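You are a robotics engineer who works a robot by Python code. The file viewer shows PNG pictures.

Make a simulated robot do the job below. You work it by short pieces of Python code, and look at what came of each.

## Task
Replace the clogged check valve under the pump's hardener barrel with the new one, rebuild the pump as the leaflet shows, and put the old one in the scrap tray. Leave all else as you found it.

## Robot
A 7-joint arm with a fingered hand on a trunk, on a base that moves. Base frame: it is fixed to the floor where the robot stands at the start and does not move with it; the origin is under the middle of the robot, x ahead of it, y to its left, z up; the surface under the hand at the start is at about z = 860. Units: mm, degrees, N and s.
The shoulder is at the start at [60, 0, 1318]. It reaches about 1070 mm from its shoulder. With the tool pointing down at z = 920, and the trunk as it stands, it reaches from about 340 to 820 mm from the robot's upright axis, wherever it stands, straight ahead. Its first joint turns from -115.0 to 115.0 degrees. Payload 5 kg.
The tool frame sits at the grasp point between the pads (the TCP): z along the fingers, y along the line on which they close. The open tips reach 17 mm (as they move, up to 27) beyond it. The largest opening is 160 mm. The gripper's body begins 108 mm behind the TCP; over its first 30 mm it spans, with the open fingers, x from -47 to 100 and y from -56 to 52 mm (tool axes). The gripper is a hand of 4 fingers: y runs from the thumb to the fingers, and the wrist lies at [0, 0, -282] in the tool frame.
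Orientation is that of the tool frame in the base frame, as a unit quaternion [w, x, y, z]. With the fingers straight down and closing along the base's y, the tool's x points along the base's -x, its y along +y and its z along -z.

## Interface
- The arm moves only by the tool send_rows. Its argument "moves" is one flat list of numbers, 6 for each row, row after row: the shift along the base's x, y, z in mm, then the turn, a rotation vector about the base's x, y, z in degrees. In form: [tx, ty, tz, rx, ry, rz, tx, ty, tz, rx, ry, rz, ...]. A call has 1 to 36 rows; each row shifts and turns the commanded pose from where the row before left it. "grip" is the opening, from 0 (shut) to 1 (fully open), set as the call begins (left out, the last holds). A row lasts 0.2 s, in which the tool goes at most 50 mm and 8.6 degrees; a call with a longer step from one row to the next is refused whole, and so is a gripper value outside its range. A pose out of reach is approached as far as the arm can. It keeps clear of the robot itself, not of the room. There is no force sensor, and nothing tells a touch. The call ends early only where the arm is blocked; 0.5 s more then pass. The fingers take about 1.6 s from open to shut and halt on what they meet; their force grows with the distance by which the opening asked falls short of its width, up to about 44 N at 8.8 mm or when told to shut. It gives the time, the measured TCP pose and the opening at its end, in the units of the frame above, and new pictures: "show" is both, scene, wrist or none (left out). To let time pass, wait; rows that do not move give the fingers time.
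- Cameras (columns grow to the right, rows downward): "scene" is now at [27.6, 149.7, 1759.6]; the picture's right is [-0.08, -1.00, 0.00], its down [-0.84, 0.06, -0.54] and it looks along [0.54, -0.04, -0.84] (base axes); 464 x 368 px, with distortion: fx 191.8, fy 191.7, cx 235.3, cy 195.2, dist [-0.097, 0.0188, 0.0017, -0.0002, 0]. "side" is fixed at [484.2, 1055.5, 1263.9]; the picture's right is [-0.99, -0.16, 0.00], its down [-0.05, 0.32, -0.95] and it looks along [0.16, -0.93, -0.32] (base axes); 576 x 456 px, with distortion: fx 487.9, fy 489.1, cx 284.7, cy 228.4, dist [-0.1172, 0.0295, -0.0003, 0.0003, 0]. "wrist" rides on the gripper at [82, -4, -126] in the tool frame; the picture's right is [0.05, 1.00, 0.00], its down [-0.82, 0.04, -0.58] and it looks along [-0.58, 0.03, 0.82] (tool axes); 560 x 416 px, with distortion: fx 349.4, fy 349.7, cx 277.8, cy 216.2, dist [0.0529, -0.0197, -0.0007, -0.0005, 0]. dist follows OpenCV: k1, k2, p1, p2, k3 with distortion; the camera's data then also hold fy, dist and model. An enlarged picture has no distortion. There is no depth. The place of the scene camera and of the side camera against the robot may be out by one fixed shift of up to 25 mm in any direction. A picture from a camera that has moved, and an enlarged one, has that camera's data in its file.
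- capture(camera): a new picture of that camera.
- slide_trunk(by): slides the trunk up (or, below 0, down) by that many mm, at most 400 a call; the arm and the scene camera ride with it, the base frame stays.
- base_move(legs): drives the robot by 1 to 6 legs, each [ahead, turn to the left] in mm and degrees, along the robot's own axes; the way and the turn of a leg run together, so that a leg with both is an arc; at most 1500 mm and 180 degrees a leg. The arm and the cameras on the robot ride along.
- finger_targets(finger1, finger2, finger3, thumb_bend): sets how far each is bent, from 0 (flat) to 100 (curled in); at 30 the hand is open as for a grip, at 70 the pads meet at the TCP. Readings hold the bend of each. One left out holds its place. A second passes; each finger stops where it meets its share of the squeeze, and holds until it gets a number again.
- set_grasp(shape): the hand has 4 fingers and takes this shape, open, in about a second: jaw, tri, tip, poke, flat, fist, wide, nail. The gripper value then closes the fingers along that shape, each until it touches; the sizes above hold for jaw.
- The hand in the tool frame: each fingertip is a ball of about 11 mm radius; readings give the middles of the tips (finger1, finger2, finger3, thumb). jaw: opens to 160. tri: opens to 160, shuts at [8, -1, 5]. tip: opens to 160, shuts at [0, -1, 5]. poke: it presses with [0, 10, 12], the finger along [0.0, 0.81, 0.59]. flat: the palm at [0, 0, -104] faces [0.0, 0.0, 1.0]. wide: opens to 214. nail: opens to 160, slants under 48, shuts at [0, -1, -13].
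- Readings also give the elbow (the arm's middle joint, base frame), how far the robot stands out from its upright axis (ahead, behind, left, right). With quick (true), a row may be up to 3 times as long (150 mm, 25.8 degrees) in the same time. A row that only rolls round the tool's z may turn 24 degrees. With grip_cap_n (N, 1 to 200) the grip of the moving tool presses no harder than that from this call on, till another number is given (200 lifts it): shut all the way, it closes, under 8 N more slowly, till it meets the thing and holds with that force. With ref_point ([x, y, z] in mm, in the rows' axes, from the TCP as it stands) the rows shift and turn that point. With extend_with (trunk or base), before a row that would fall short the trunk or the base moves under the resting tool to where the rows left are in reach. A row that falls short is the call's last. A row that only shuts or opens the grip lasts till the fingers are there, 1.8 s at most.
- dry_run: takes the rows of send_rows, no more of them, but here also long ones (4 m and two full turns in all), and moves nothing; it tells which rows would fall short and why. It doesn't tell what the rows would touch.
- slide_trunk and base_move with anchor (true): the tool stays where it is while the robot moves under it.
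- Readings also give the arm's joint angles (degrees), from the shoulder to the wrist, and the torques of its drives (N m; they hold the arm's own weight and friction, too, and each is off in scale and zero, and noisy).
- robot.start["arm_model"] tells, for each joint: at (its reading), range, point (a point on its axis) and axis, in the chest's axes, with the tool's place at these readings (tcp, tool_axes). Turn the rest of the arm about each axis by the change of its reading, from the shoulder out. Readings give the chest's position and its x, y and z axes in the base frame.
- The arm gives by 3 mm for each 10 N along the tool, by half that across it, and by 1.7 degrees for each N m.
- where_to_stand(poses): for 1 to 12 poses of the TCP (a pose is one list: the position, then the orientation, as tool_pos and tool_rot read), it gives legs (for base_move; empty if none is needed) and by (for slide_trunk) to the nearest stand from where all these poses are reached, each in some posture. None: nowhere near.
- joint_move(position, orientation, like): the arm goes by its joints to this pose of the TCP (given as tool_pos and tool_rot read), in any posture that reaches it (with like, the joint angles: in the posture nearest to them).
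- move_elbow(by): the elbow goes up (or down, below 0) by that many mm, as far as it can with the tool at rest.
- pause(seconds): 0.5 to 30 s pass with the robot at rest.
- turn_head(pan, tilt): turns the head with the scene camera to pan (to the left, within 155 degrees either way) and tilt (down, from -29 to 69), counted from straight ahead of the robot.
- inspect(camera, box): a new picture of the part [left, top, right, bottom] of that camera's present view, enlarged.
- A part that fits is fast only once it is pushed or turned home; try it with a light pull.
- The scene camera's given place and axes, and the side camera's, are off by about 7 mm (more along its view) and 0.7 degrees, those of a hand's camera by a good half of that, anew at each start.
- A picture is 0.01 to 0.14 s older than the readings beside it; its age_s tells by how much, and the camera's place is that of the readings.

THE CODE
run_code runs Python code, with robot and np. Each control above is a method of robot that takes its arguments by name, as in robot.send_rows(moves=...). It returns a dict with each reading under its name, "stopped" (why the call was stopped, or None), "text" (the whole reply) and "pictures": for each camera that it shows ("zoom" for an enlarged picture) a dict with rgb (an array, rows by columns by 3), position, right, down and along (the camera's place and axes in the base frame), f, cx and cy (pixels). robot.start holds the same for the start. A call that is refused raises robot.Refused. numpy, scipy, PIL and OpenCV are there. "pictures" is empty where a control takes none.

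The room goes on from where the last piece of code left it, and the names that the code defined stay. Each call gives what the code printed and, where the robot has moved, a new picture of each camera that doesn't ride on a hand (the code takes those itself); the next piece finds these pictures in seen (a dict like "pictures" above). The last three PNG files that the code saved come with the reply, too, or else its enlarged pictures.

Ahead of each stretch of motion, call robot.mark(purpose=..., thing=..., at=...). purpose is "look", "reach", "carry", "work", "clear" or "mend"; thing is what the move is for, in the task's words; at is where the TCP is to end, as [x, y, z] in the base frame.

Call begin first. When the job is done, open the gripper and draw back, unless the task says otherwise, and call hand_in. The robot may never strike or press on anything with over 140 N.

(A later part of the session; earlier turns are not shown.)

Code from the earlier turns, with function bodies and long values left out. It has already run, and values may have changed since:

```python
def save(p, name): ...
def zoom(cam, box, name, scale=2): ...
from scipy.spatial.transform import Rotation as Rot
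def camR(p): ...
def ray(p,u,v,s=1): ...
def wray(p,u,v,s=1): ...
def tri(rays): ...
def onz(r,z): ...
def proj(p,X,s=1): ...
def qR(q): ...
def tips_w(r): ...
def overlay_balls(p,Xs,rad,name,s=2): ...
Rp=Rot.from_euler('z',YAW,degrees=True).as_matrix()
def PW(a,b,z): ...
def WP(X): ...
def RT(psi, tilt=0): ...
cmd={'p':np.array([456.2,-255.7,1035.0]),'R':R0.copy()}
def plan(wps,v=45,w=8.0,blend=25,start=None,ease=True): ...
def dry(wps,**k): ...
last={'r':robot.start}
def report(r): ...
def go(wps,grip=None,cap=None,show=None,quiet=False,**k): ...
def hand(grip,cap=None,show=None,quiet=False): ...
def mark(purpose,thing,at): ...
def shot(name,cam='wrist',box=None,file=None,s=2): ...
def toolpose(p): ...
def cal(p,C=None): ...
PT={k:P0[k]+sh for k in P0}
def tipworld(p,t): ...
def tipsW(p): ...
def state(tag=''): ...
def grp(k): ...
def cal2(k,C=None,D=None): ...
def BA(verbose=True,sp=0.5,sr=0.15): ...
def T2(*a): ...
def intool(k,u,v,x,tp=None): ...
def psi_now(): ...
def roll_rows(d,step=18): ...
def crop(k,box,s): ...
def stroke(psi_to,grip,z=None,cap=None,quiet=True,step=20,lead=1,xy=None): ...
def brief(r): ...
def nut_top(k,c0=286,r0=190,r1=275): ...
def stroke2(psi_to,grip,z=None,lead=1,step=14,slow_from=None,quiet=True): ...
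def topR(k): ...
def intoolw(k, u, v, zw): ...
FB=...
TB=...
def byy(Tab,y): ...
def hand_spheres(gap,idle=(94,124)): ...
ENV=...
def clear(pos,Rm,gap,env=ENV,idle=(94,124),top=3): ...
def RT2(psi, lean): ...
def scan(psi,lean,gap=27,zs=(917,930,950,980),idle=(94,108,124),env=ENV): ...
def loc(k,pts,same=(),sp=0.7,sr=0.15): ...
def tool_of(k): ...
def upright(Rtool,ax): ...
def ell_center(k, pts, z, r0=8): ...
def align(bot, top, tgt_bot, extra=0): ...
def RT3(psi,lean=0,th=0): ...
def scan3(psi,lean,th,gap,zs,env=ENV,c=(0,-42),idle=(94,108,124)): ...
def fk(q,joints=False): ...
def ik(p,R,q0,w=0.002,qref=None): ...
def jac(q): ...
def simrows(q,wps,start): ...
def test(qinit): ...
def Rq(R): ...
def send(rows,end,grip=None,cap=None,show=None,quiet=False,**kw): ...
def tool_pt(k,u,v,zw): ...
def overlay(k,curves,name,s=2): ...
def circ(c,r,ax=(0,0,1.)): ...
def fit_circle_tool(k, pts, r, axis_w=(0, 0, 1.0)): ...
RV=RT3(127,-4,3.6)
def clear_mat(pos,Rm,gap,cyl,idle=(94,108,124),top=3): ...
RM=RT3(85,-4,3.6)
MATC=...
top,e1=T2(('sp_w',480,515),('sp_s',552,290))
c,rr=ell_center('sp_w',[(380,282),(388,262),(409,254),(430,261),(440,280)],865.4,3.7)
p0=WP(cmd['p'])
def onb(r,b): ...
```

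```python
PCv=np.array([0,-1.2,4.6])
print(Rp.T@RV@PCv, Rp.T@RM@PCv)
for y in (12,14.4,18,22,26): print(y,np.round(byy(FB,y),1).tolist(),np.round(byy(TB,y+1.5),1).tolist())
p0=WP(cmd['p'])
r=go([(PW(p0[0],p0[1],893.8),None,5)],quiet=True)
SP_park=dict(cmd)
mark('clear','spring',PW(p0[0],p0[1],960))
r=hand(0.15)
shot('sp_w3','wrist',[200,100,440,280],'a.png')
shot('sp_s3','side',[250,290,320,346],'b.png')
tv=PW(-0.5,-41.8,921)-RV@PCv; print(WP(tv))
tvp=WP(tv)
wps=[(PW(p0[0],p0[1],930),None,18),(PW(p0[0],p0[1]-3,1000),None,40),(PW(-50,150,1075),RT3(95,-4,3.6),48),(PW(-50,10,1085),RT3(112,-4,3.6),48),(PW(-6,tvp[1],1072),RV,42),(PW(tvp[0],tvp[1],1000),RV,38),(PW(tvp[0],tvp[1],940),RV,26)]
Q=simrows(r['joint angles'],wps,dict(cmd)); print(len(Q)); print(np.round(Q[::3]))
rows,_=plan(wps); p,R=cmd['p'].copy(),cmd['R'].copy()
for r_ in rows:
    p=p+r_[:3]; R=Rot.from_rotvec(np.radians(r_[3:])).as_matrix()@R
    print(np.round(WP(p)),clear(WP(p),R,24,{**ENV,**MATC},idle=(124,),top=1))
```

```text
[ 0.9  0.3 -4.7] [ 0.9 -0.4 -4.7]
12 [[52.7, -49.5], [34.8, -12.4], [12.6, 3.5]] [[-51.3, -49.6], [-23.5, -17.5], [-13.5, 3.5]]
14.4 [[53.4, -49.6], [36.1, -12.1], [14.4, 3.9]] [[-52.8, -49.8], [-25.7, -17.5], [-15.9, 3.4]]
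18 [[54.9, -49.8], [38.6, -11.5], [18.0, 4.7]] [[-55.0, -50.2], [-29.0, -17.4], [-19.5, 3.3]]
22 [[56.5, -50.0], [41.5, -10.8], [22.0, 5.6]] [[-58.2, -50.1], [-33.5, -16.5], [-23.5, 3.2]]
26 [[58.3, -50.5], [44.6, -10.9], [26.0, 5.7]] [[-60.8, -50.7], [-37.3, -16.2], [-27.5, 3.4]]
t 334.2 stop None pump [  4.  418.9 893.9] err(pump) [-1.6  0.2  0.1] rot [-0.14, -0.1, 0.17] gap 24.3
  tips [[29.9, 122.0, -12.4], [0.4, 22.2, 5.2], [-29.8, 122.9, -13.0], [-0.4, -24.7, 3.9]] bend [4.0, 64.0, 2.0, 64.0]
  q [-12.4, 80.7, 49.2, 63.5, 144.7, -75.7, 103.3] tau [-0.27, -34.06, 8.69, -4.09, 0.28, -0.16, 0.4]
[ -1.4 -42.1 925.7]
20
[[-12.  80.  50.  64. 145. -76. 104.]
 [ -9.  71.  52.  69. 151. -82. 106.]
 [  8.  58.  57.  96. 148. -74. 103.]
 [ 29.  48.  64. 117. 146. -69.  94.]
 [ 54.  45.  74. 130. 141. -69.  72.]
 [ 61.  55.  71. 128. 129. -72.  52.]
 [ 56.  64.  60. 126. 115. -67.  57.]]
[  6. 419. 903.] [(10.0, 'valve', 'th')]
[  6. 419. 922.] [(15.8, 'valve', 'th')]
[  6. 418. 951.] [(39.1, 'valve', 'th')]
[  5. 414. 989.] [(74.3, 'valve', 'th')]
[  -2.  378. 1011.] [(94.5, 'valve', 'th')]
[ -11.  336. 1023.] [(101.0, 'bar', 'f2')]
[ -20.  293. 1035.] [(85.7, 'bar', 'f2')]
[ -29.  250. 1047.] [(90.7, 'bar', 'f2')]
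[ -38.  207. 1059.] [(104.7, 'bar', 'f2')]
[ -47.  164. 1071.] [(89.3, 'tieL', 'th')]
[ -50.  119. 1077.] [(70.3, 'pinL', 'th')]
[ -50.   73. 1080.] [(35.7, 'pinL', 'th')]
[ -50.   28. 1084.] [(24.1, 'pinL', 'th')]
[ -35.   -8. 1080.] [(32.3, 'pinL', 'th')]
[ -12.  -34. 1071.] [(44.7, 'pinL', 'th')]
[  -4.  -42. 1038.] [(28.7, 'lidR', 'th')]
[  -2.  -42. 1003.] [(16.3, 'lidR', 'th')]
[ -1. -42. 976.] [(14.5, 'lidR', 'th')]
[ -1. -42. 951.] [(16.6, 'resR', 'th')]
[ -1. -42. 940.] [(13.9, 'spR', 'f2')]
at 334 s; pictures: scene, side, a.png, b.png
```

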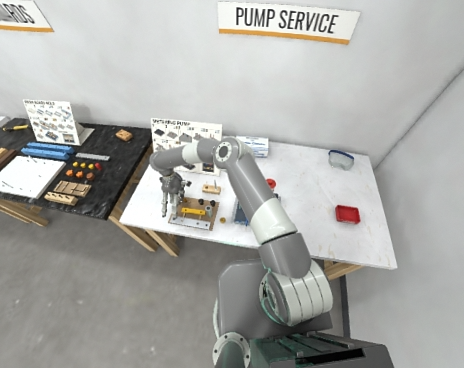

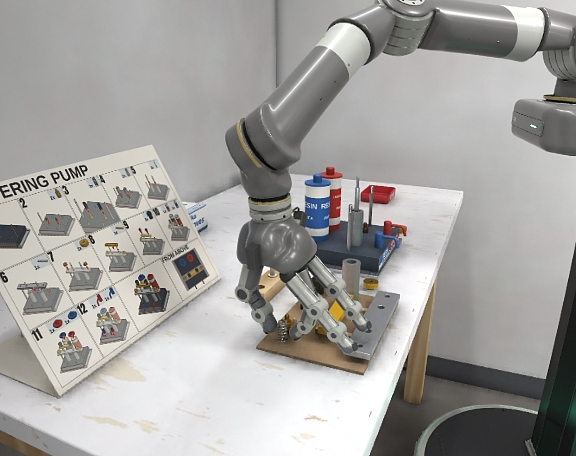

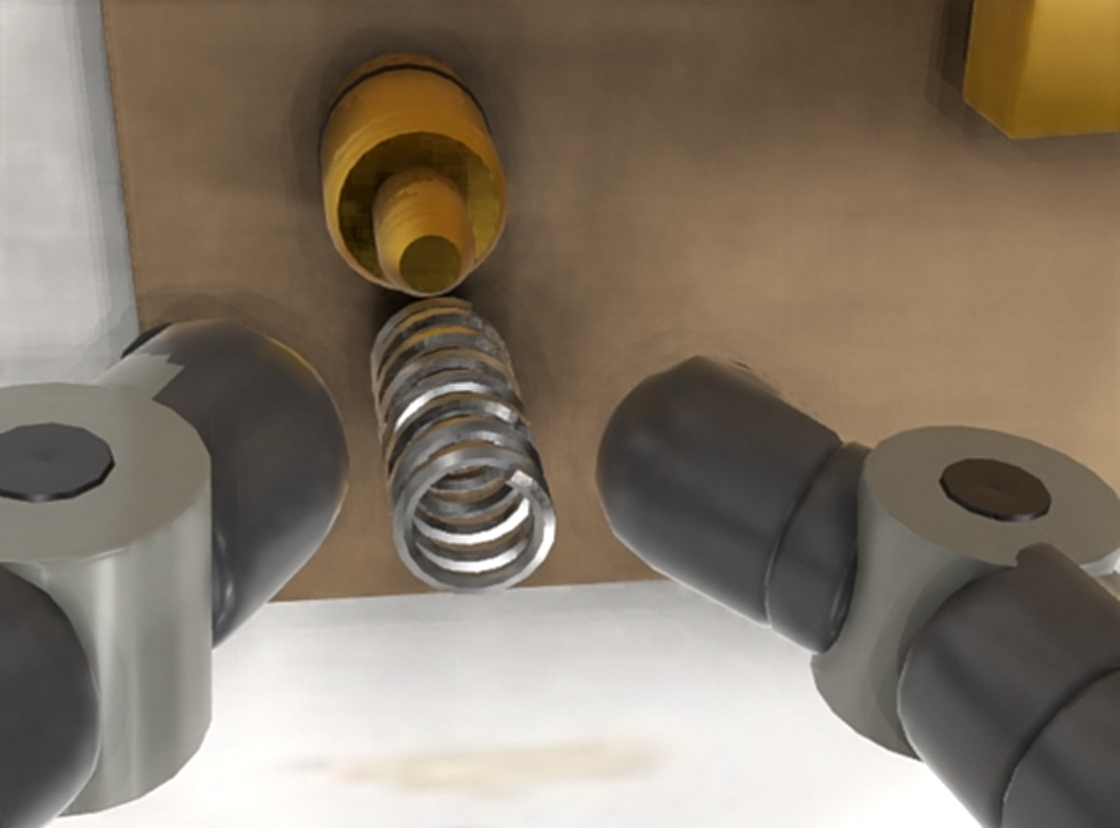

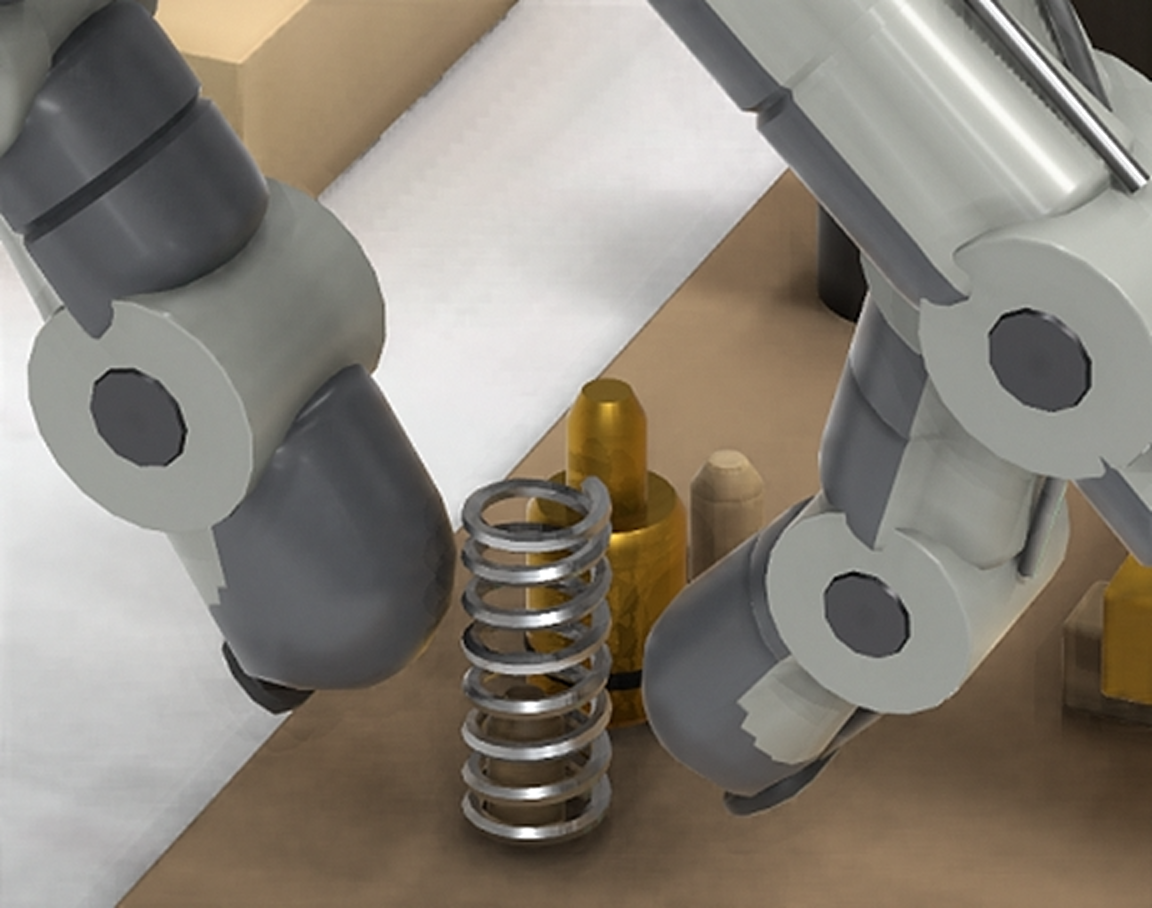

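```python
mark('reach','old check valve',tv)
r=go(wps)
shot('ov_w','wrist',[200,100,440,280],'a.png')
shot('ov_s','side',[340,185,410,241],'b.png')
shot('ov_wf','wrist',None,'c.png')
state()
```

```text
t 338.6 stop None pump [ -0.7 -41.9 940.4] err(pump) [0.8 0.2 0.4] rot [-0.33, -0.06, 0.03] gap 24.8
  tips [[29.9, 124.8, -15.0], [0.4, 22.2, 5.2], [-29.3, 125.2, -14.8], [-0.4, -24.7, 3.9]] bend [2.0, 64.0, 1.0, 64.0]
  q [55.2, 65.5, 59.9, 125.2, 113.2, -67.8, 58.3] tau [0.32, -21.48, 9.14, -0.62, 0.09, -0.23, 0.47]
 cam-derived TCP [  0.1 -40.9 940.4] err [1.5 1.2 0.4] rot [-0.26, -0.02, -0.08]
at 339 s; pictures: scene, side, a.png, b.png, c.png
```

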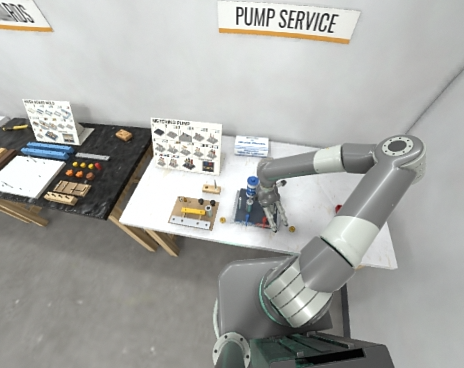

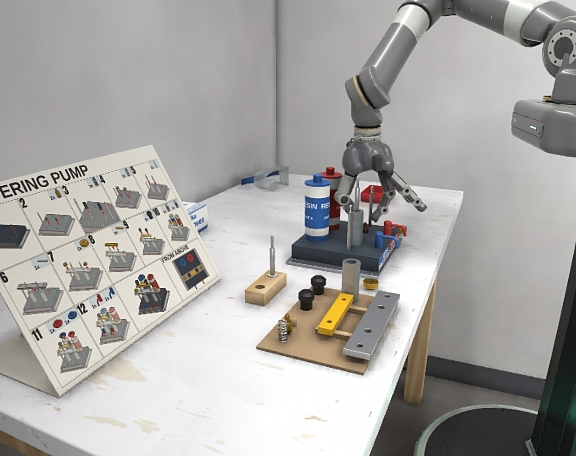

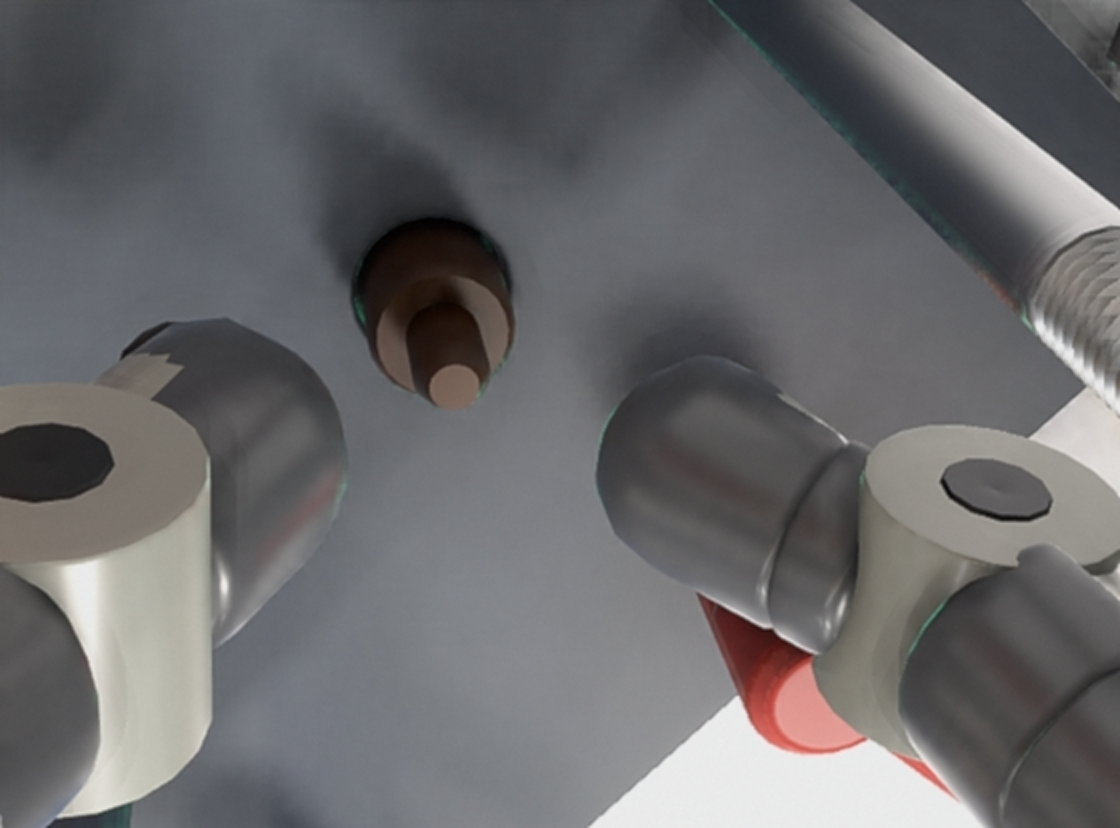

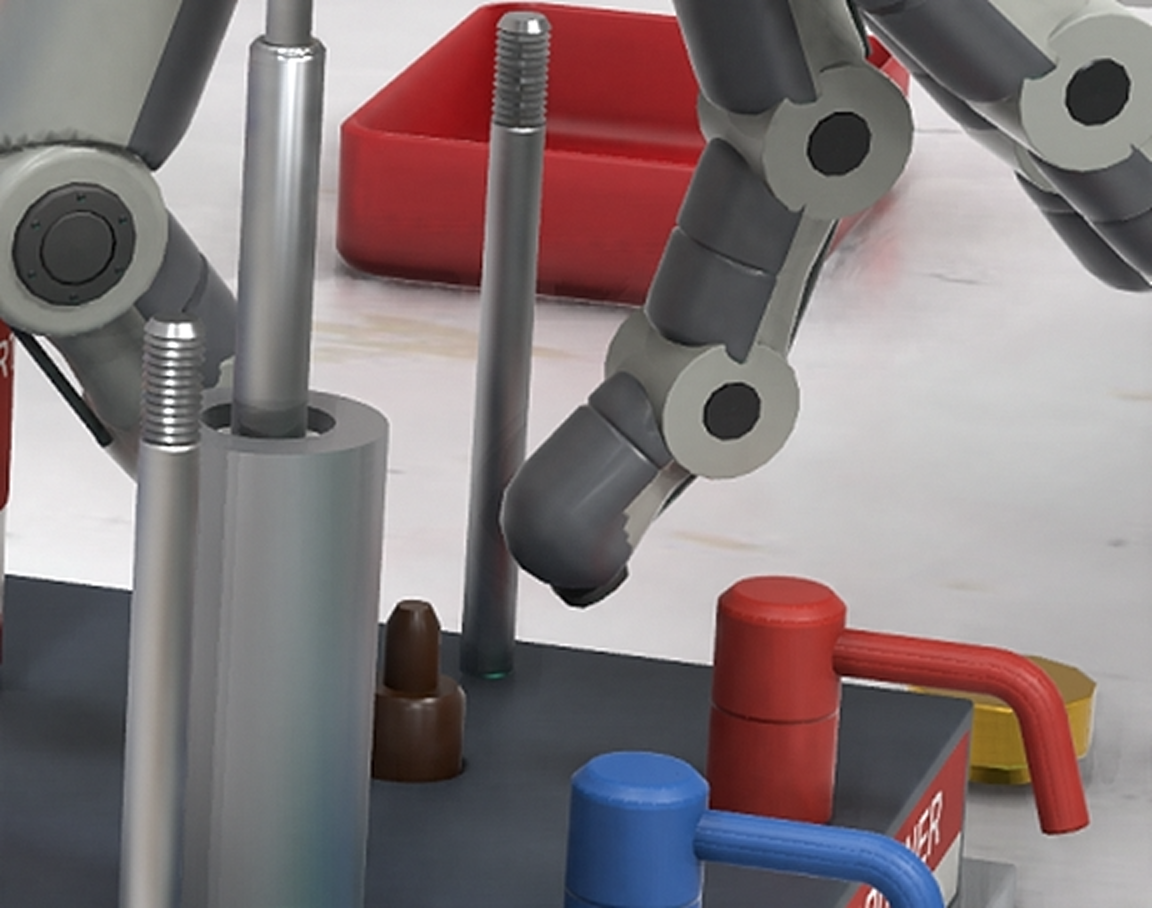

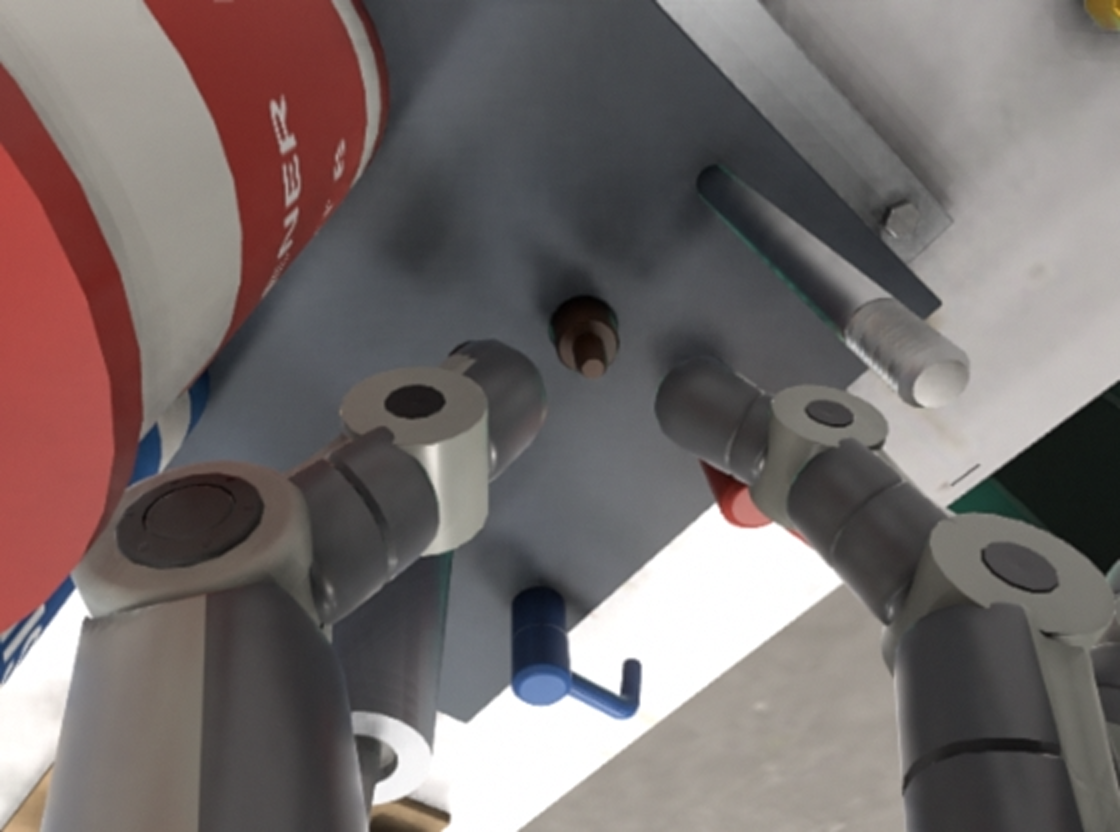

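```python
loc('ov_wf',[('nutR',939,382),('spB',541,684)],same=['ov_w'])
X,e=T2(('ov_w',454,386),('ov_s',412,605)); print('tip',WP(X),e)
X2,e=T2(('ov_w',444,336),('ov_s',420,690)); print('body top',WP(X2),e)
c,rr=ell_center('ov_w',[(351,297),(358,262),(385,230),(430,216),(475,226),(503,255),(512,285)],899,9); print('hole',WP(c),rr)
tp,Rm=tool_of('ov_w'); print('tcp',WP(tp),'pinch',WP(tp+Rm@PCv),'cmd',WP(cmd['p']))
print('in tool if lowered',Rm.T@(X-[0,0,3]-(tp-[0,0,14.7])))
```

```text
loc ov_wf [-0.88, 1.19, 1.57] [0.19, 0.16, 0.12] res [-0.13, -0.11, 0.13, 0.37]
tip [  0.1 -41.6 923.6] [0.2, 0.2]
body top [ -1.2 -41.5 910.8] [0.5, 0.5]
hole [ -0.5 -41.2 899. ] 9.097064883899119
tcp [ -0.8 -39.7 942. ] pinch [  0.1 -39.4 937.3] cmd [ -1.4 -42.1 940. ]
in tool if lowered [1.6 0.  6.8]
at 339 s; pictures: none, as the robot has not moved
```

```python
mark('reach','old check valve',PW(-0.4,-43.6,925))
r=go([(PW(-0.4,-43.6,932),None,9),(PW(-0.4,-43.6,925),None,7)],blend=3,quiet=True)
r=hand(0,30)
OV_grasp=dict(cmd)
shot('ov_w2','wrist',[200,100,440,280],'a.png')
shot('ov_s2','side',[340,185,410,241],'b.png')
```

```text
t 341.1 stop None pump [ -1.7 -42.1 924. ] err(pump) [-1.3  1.5 -1. ] rot [-0.22, -0.1, 0.03] gap 5.9
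  tips [[30.4, 112.8, -4.6], [-0.2, 10.6, 5.4], [-30.4, 112.8, -4.6], [-0.5, -14.6, 4.0]] bend [12.0, 71.0, 12.0, 68.0]
  q [54.7, 67.8, 58.4, 124.5, 110.3, -67.7, 59.3] tau [-0.29, -22.11, 9.74, -0.28, 0.2, -0.33, 0.39]
at 341 s; pictures: scene, side, a.png, b.png
```

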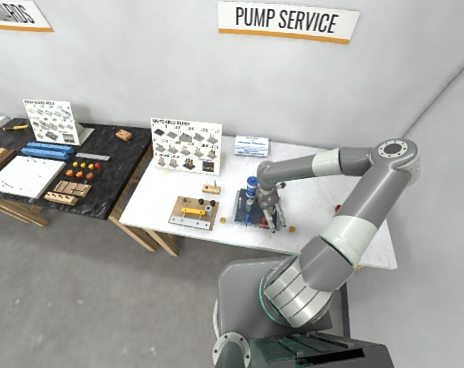

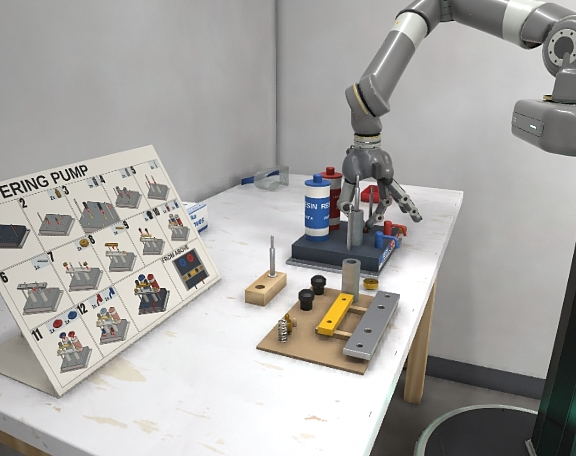

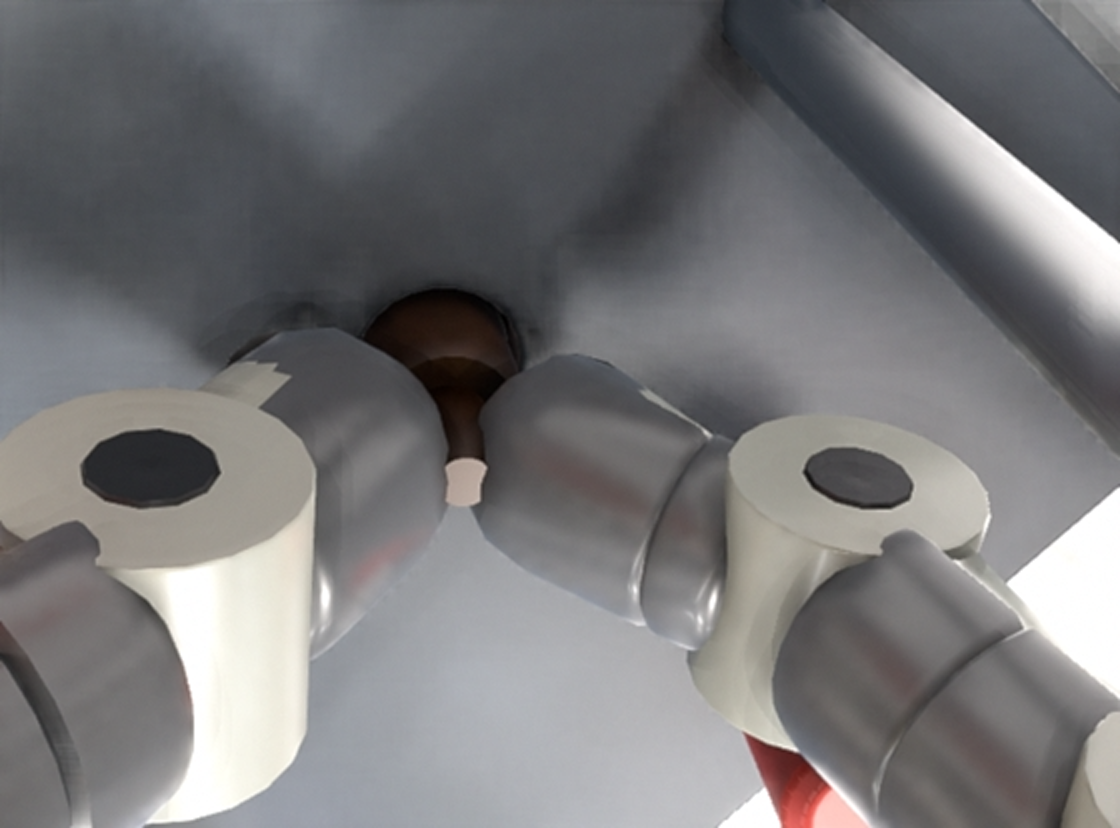

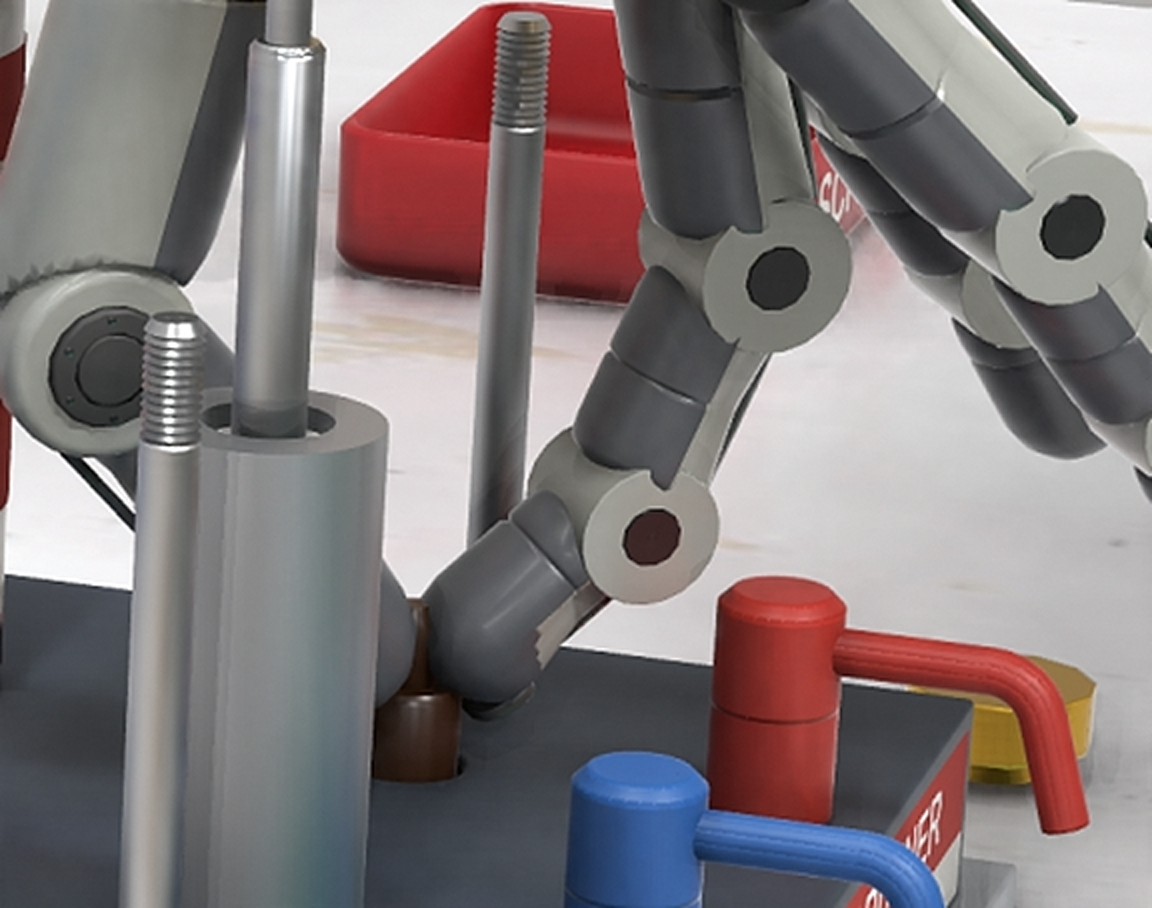

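```python
mark('work','old check valve',PW(-1.0,-42.8,947))
r=go([(PW(-0.8,-43.0,937),None,5),(PW(-1.0,-42.8,947),None,8)],blend=2)
shot('ov_w3','wrist',[200,100,440,280],'a.png')
shot('ov_s3','side',[340,185,410,241],'b.png')
```

```text
t 342.5 stop None pump [ -0.3 -41.2 946.9] err(pump) [ 0.7  1.6 -0.1] rot [-0.22, -0.1, 0.03] gap 6.0
  tips [[30.3, 94.2, 5.0], [-0.2, 10.6, 5.4], [-29.8, 97.8, 2.9], [-0.5, -14.6, 4.0]] bend [27.0, 71.0, 24.0, 68.0]
  q [55.6, 64.9, 60.3, 125.4, 113.7, -67.9, 58.0] tau [-0.13, -21.2, 9.15, -0.94, 0.14, -0.4, 0.38]
at 343 s; pictures: scene, side, a.png, b.png
```

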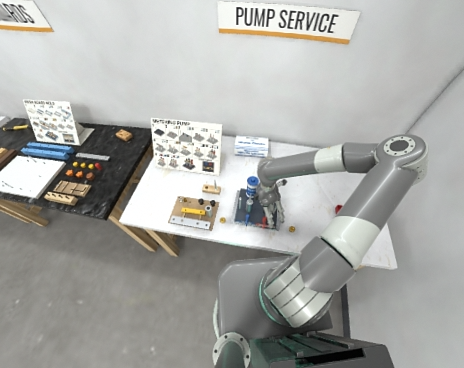

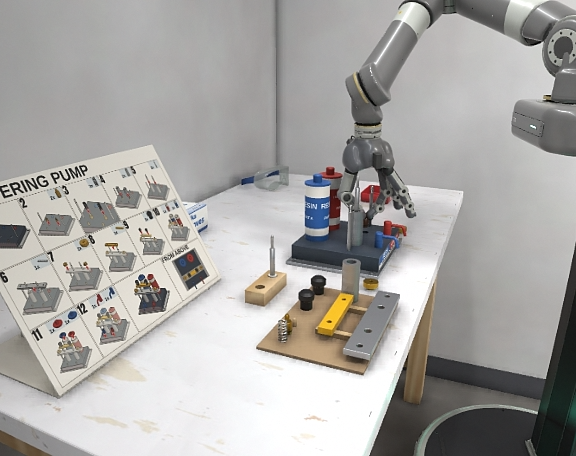

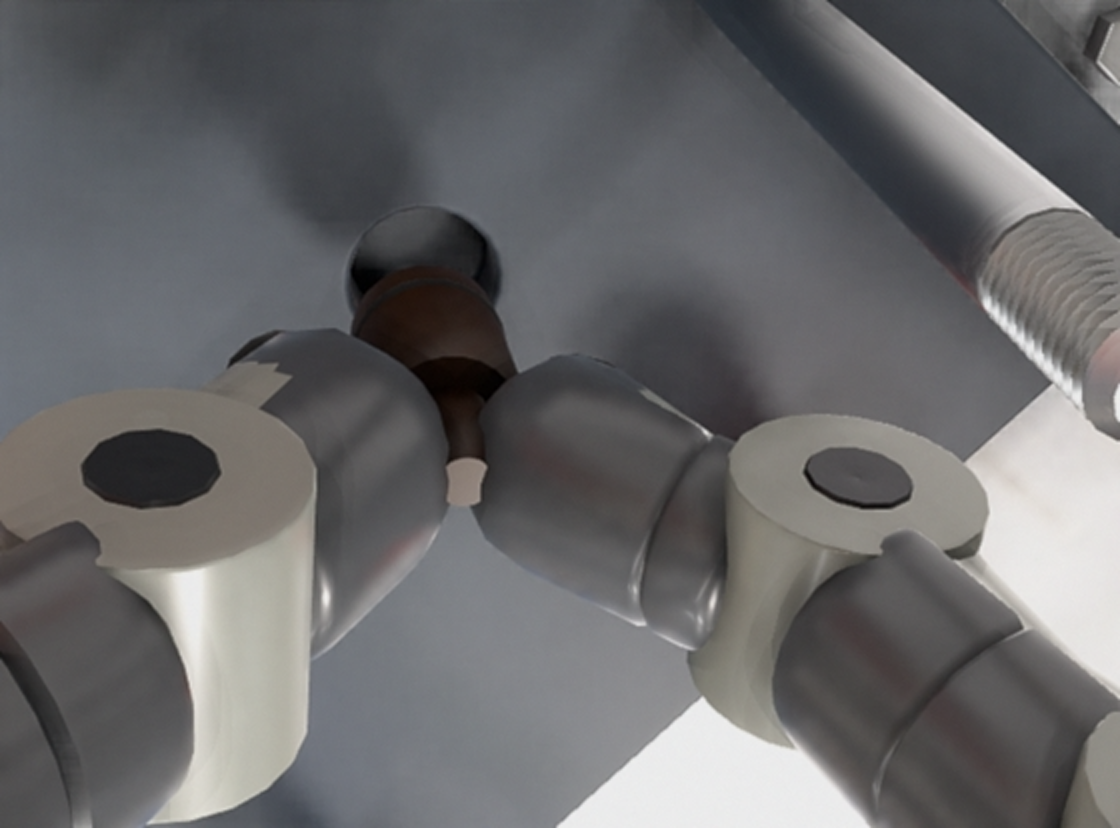

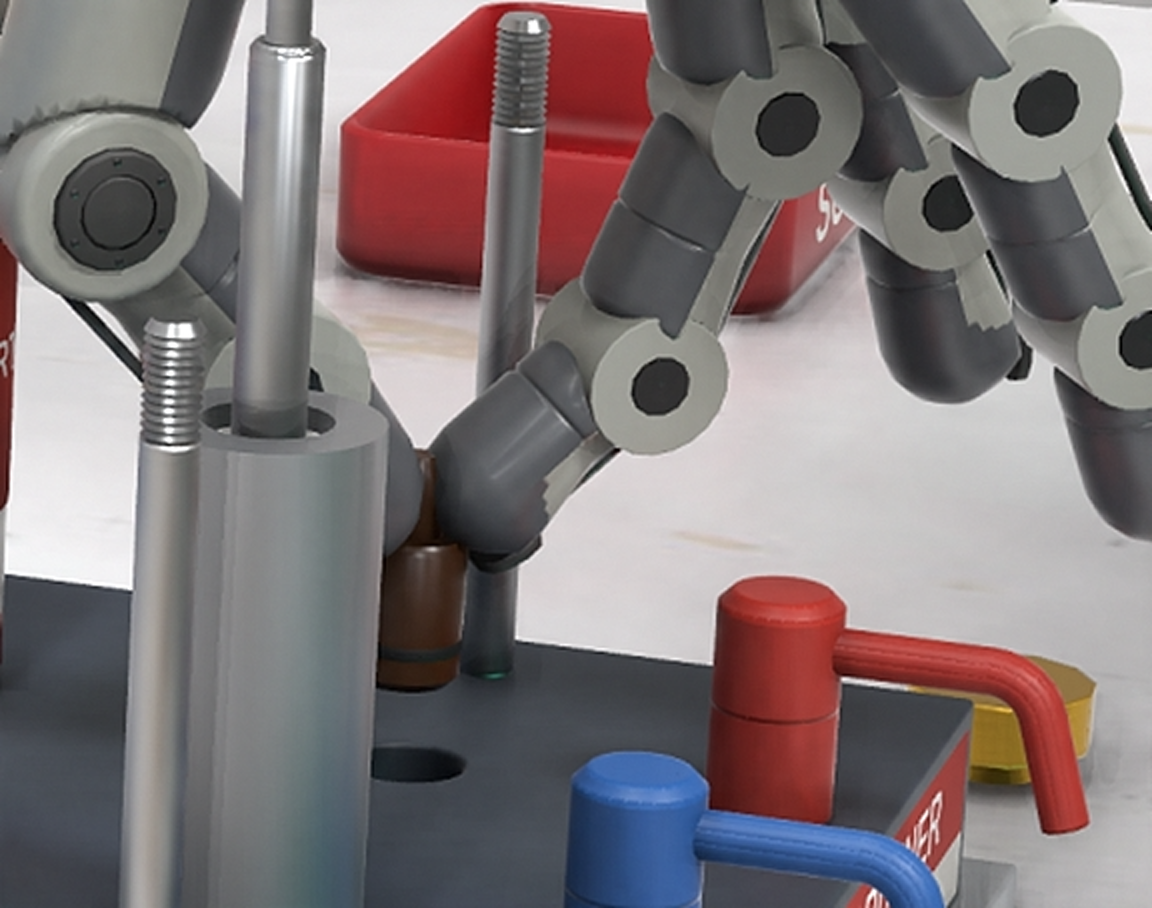

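```python
q0=last['r']['joint angles']
TRAY=(75,-491)
for psi in (50,70,90,110,127):
    Rt=RT3(psi,-4,3.6)
    wps=[(PW(-1.0,-42.8,1000),None,30),(PW(-3,-46,1055),None,38),(PW(15,-150,1060),RT3(127+(psi-127)*0.25,-4,3.6),46),(PW(74,-488,990),Rt,46),(PW(74,-491,902),Rt,26)]
    Q=simrows(q0,wps,dict(cmd)); print(psi,len(Q),'min',Q.min(0).round(),'max',Q.max(0).round(),'end',Q[-1].round())
print(robot.start['arm_model'] if False else [ (j['range']) for j in robot.start['arm_model']['joints']] if isinstance(robot.start['arm_model'],dict) and 'joints' in robot.start['arm_model'] else robot.start['arm_model'])
```

```text
50 18 min [ 57.  52.  48.  79. 116. -76.  51.] max [ 84.  74.  73. 127. 143. -68.  58.] end [ 81.  74.  48.  79. 137. -70.  57.]
70 18 min [ 57.  53.  52.  81. 116. -77.  42.] max [ 86.  76.  73. 127. 138. -68.  57.] end [ 83.  76.  52.  81. 131. -72.  42.]
90 18 min [ 57.  53.  56.  83. 116. -79.  26.] max [ 88.  78.  73. 127. 132. -68.  57.] end [ 85.  78.  56.  83. 125. -74.  26.]
110 18 min [ 57.  54.  60.  85. 116. -80.   9.] max [ 91.  80.  73. 127. 131. -68.  57.] end [ 88.  80.  60.  85. 120. -75.   9.]
127 18 min [ 57.  54.  62.  87. 116. -82.  -6.] max [ 93.  83.  74. 127. 131. -68.  57.] end [ 91.  83.  63.  87. 116. -77.  -6.]
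{'at': [40.88, 30.98, 9.35, 117.62, -18.62, 37.19, -124.7], 'range': [[-112.0, 112.0], [-18.0, 155.0], [-147.0, 147.0], [2.0, 147.0], [-164.0, 164.0], [-164.0, 164.0], [-172.0, 172.0]], 'point': [[59.9, 0.0, -99.9], [59.9, 0.0, 0.1], [105.1, -39.0, 99.6], [240.0, -147.3, 311.7], [327.7, -195.4, 225.8], [456.2, -255.7, -0.7], [456.2, -255.7, -70.7]], 'axis': [[0.0, 0.0, -1.0], [0.6545, 0.7561, 0.0], [0.3891, -0.3368, 0.8574], [0.5405, 0.8372, 0.0836], [0.4806, -0.2256, -0.8474], [0.493, 0.7119, -0.5002], [0.0001, 0.0, -1.0]], 'slides': [False, False, False, False, False, False, False], 'tcp': [456.2, -255.7, -282.4], 'tool_axes': [[-1.0, -0.0001, -0.0001], [-0.0001, 1.0, 0.0], [0.0001, 0.0, -1.0]]}
at 343 s; pictures: none, as the robot has not moved
```

```python
Rt=RT3(95,-4,3.6)
wps=[(PW(-1.0,-42.8,1000),None,30),(PW(-3,-46,1058),None,38),(PW(10,-150,1060),RT3(120,-4,3.6),46),(PW(72,-488,990),Rt,46),(PW(72,-491,904),Rt,26)]
rows,_=plan(wps); p,R=cmd['p'].copy(),cmd['R'].copy(); worst=[]
for r_ in rows:
    p=p+r_[:3]; R=Rot.from_rotvec(np.radians(r_[3:])).as_matrix()@R
    worst.append((np.round(WP(p)).tolist(),clear(WP(p),R,8,ENV,idle=(94,),top=1)[0]))
for w_ in worst[:9]: print(w_)
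d=dry(wps)
assert 'every row is in reach' in d['text'] and min(w_[1][0] for w_ in worst)>8
mark('carry','old check valve',PW(72,-491,899))
r=go(wps)
shot('tr_w','wrist',None,'a.png')
shot('tr_s2','side',[350,160,420,216],'b.png')
shot('tr_sc2','scene',[312,180,382,236],'c.png')
print(r['elbow'] if 'elbow' in r else r.keys())
```

```text
([-1.0, -43.0, 963.0], (16.6, 'lidR', 'th'))
([-1.0, -43.0, 992.0], (13.5, 'lidR', 'th'))
([-2.0, -44.0, 1025.0], (28.1, 'lidR', 'th'))
([-1.0, -59.0, 1057.0], (43.0, 'lidR', 'th'))
([4.0, -102.0, 1059.0], (44.5, 'tieR', 'th'))
([10.0, -145.0, 1059.0], (62.3, 'tieR', 'th'))
([17.0, -187.0, 1052.0], (92.7, 'tieR', 'th'))
([24.0, -229.0, 1044.0], (125.5, 'lidR', 'th'))
([32.0, -270.0, 1035.0], (164.6, 'lidR', 'th'))
17 every row is in reach
fingertips at the last pose, as now bent (base frame): [[329.0, -513.0, 907.0], [417.0, -498.0, 900.0], [335.0, -453.0, 904.0], [441.0, -502.0, 900.0]]
t 346.5 stop None pump [  71.4 -490.1  903.5] err(pump) [-0.6  0.9 -0.5] rot [-0.04, -0.04, -0.1] gap 5.9
  tips [[30.3, 94.2, 5.0], [0.5, 8.7, 4.9], [-29.8, 97.8, 2.9], [0.1, -13.4, 3.2]] bend [27.0, 71.0, 24.0, 68.0]
  q [86.7, 78.5, 57.3, 84.0, 123.3, -74.5, 22.0] tau [0.1, -30.33, 10.37, -2.59, -0.06, -0.27, 0.49]
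[116.1, -378.6, 1372.1]
at 347 s; pictures: scene, side, a.png, b.png, c.png
```

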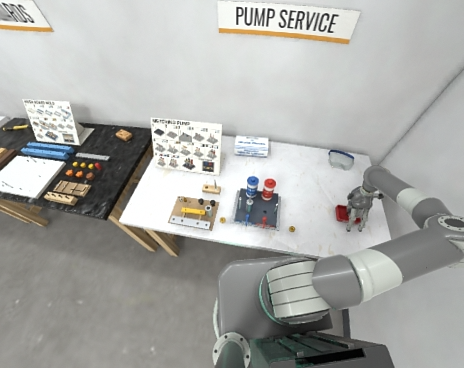

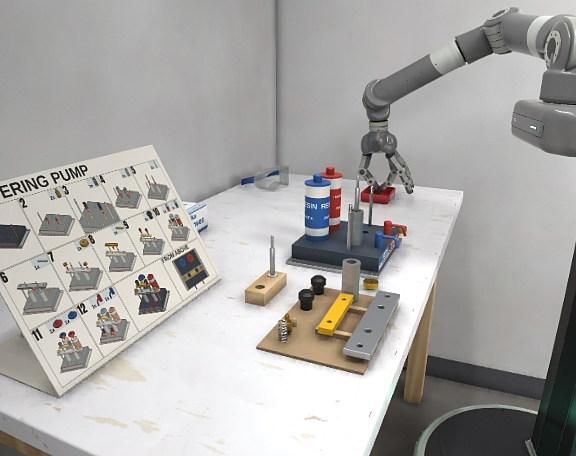

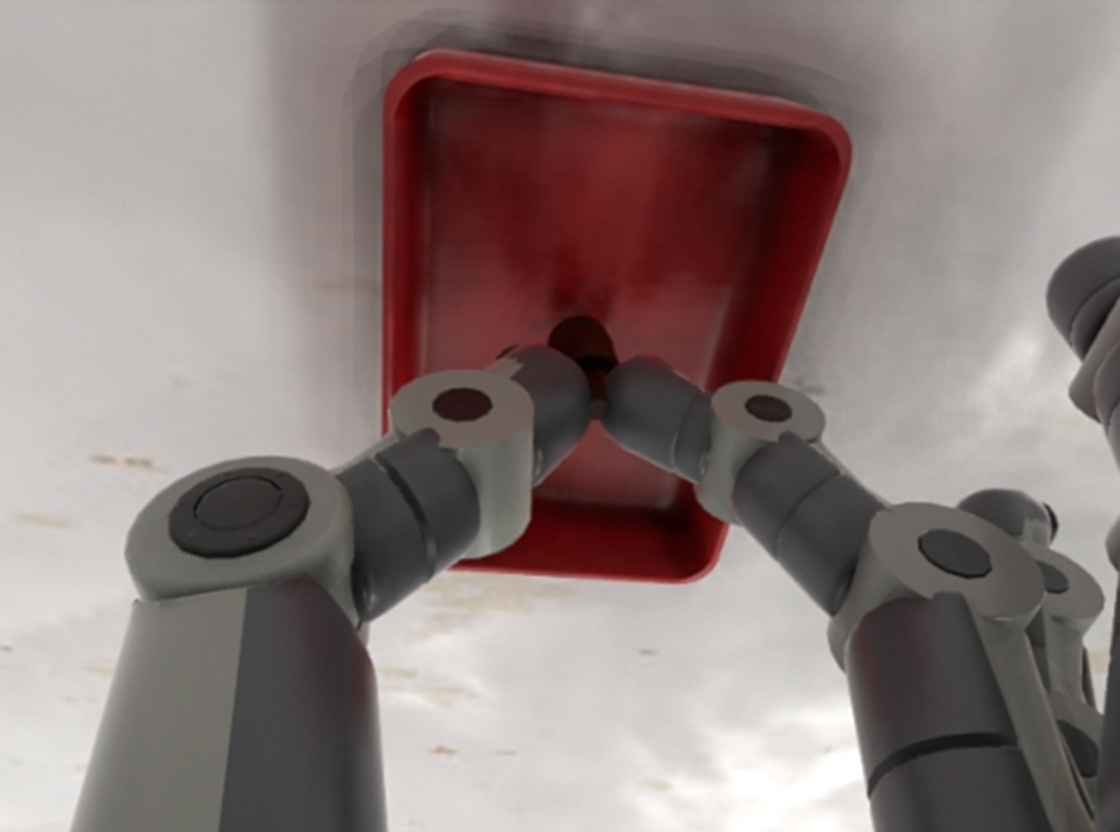

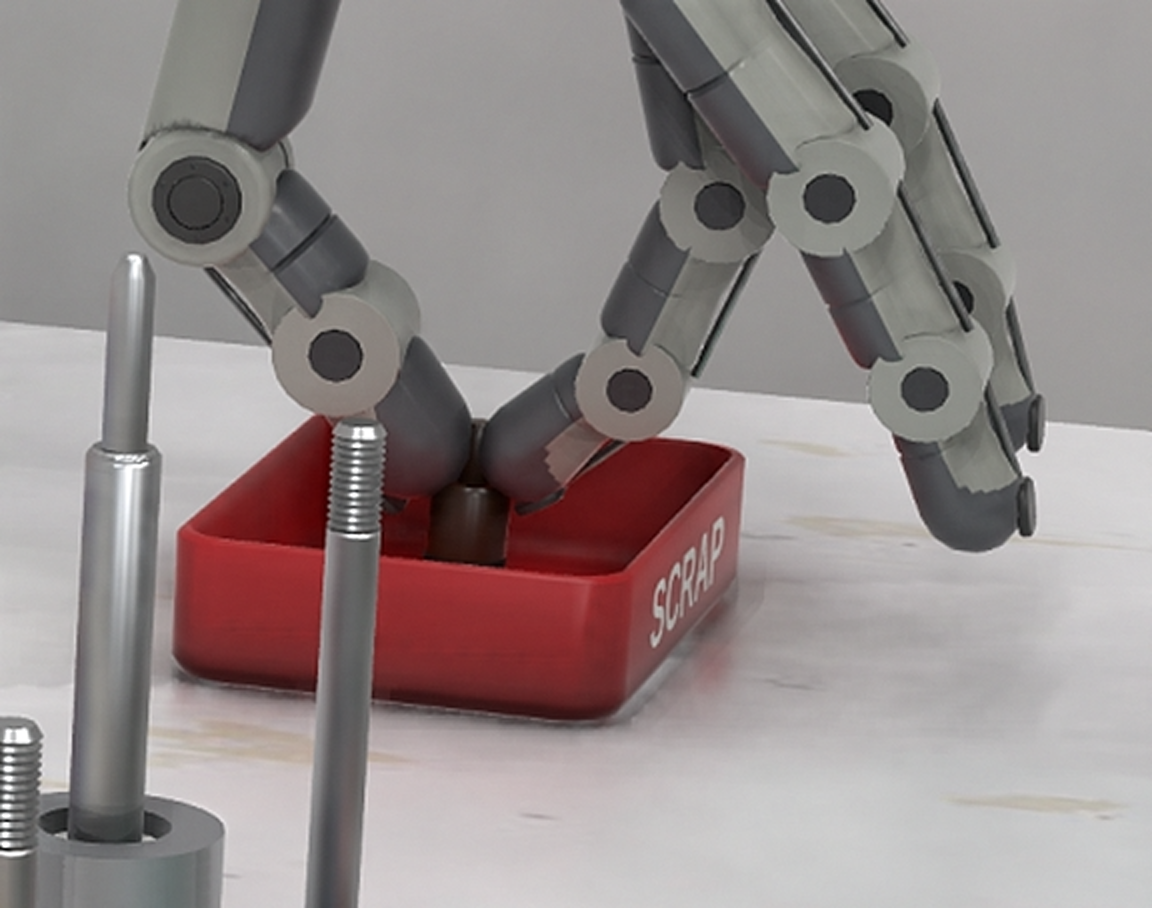

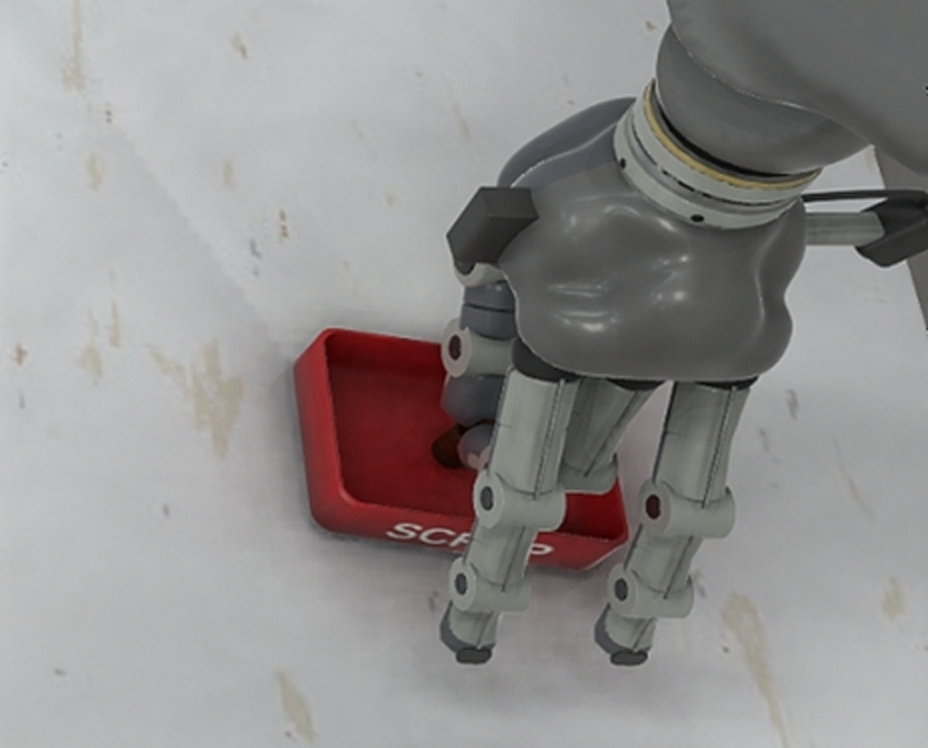

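```python
r=go([(PW(73,-491,898.5),None,5)],quiet=True)
mark('clear','old check valve',PW(73,-491,960))
r=hand(0.13)
shot('tr_w2','wrist',[200,100,440,280],'a.png')
tn=PW(8.4,393.4,895.6)-RM@PCv; tnp=WP(tn); print(tnp)
MATC['spring']=(5.6,418.3,7.2,865,900.5); MATC.pop('valve',None)
wps=[(PW(73,-491,935),None,20),(PW(66,-470,1000),None,42),(PW(-50,-130,1082),RT3(92,-4,3.6),48),(PW(-50,130,1082),RT3(88,-4,3.6),48),(PW(tnp[0],tnp[1]-2,1000),RM,48),(PW(tnp[0],tnp[1]-1,916),RM,26)]
Q=simrows(r['joint angles'],wps,dict(cmd)); print(len(Q),Q.min(0).round(),Q.max(0).round())
rows,_=plan(wps); p,R=cmd['p'].copy(),cmd['R'].copy()
for r_ in rows:
    p=p+r_[:3]; R=Rot.from_rotvec(np.radians(r_[3:])).as_matrix()@R
    print(np.round(WP(p)),clear(WP(p),R,21,{**ENV,**MATC},idle=(124,),top=1))
print(clear_mat(tnp,RM,8,MATC),clear_mat(tnp,RM,21,MATC))
```

```text
t 348.9 stop None pump [  72.2 -490.3  899.6] err(pump) [-0.8  0.7  1.1] rot [-0.04, -0.04, -0.1] gap 21.5
  tips [[30.7, 123.7, -14.4], [-0.6, 20.7, 6.3], [-30.3, 125.3, -15.4], [-0.4, -23.0, 3.2]] bend [3.0, 65.0, 1.0, 65.0]
  q [86.6, 78.8, 57.0, 83.9, 122.8, -74.0, 22.0] tau [-0.25, -30.32, 10.5, -2.31, -0.06, -0.34, 0.4]
[  7.5 393.8 900.3]
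27 [ -8.  42.  50.  71. 124. -79.  22.] [ 91.  78.  75. 134. 150. -65. 106.]
[  73. -491.  909.] [(334.7, 'tieR', 'box')]
[  73. -490.  931.] [(336.6, 'tieR', 'box')]
[  70. -481.  965.] [(335.1, 'tieR', 'box')]
[  63. -461. 1000.] [(326.0, 'tieR', 'box')]
[  49. -419. 1012.] [(291.5, 'tieR', 'box')]
[  34. -376. 1023.] [(258.2, 'tieR', 'box')]
[  19. -334. 1033.] [(225.3, 'tieR', 'idle')]
[   5. -291. 1043.] [(191.1, 'tieR', 'th')]
[ -10. -248. 1054.] [(151.0, 'tieR', 'th')]
[ -24. -205. 1064.] [(115.0, 'tieR', 'th')]
[ -39. -162. 1074.] [(87.8, 'tieR', 'th')]
[ -49. -118. 1082.] [(73.0, 'tieR', 'th')]
[ -50.  -71. 1082.] [(70.4, 'tieR', 'th')]
[ -50.  -25. 1082.] [(59.6, 'pinL', 'th')]
[ -50.   21. 1082.] [(27.8, 'pinL', 'th')]
[ -50.   68. 1082.] [(29.8, 'pinL', 'th')]
[ -50.  114. 1082.] [(64.0, 'pinL', 'th')]
[ -44.  159. 1073.] [(85.1, 'tieL', 'th')]
[ -34.  203. 1059.] [(105.3, 'bar', 'f2')]
[ -25.  246. 1046.] [(89.7, 'bar', 'f2')]
[ -15.  289. 1032.] [(83.1, 'bar', 'f2')]
[  -5.  333. 1019.] [(97.9, 'bar', 'f2')]
[   4.  375. 1004.] [(96.0, 'spring', 'th')]
[  8. 392. 978.] [(66.0, 'spring', 'f2')]
[  8. 392. 952.] [(42.5, 'spring', 'f2')]
[  8. 393. 927.] [(21.8, 'spring', 'f2')]
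[  8. 393. 916.] [(15.2, 'spring', 'f2')]
[(8.5, 'spring', 'f2'), (9.9, 'plate', 'idle'), (17.8, 'pegR', 'th')] [(9.9, 'plate', 'idle'), (11.8, 'spring', 'f2'), (15.2, 'yoke', 'f2')]
at 349 s; pictures: scene, side, a.png
```

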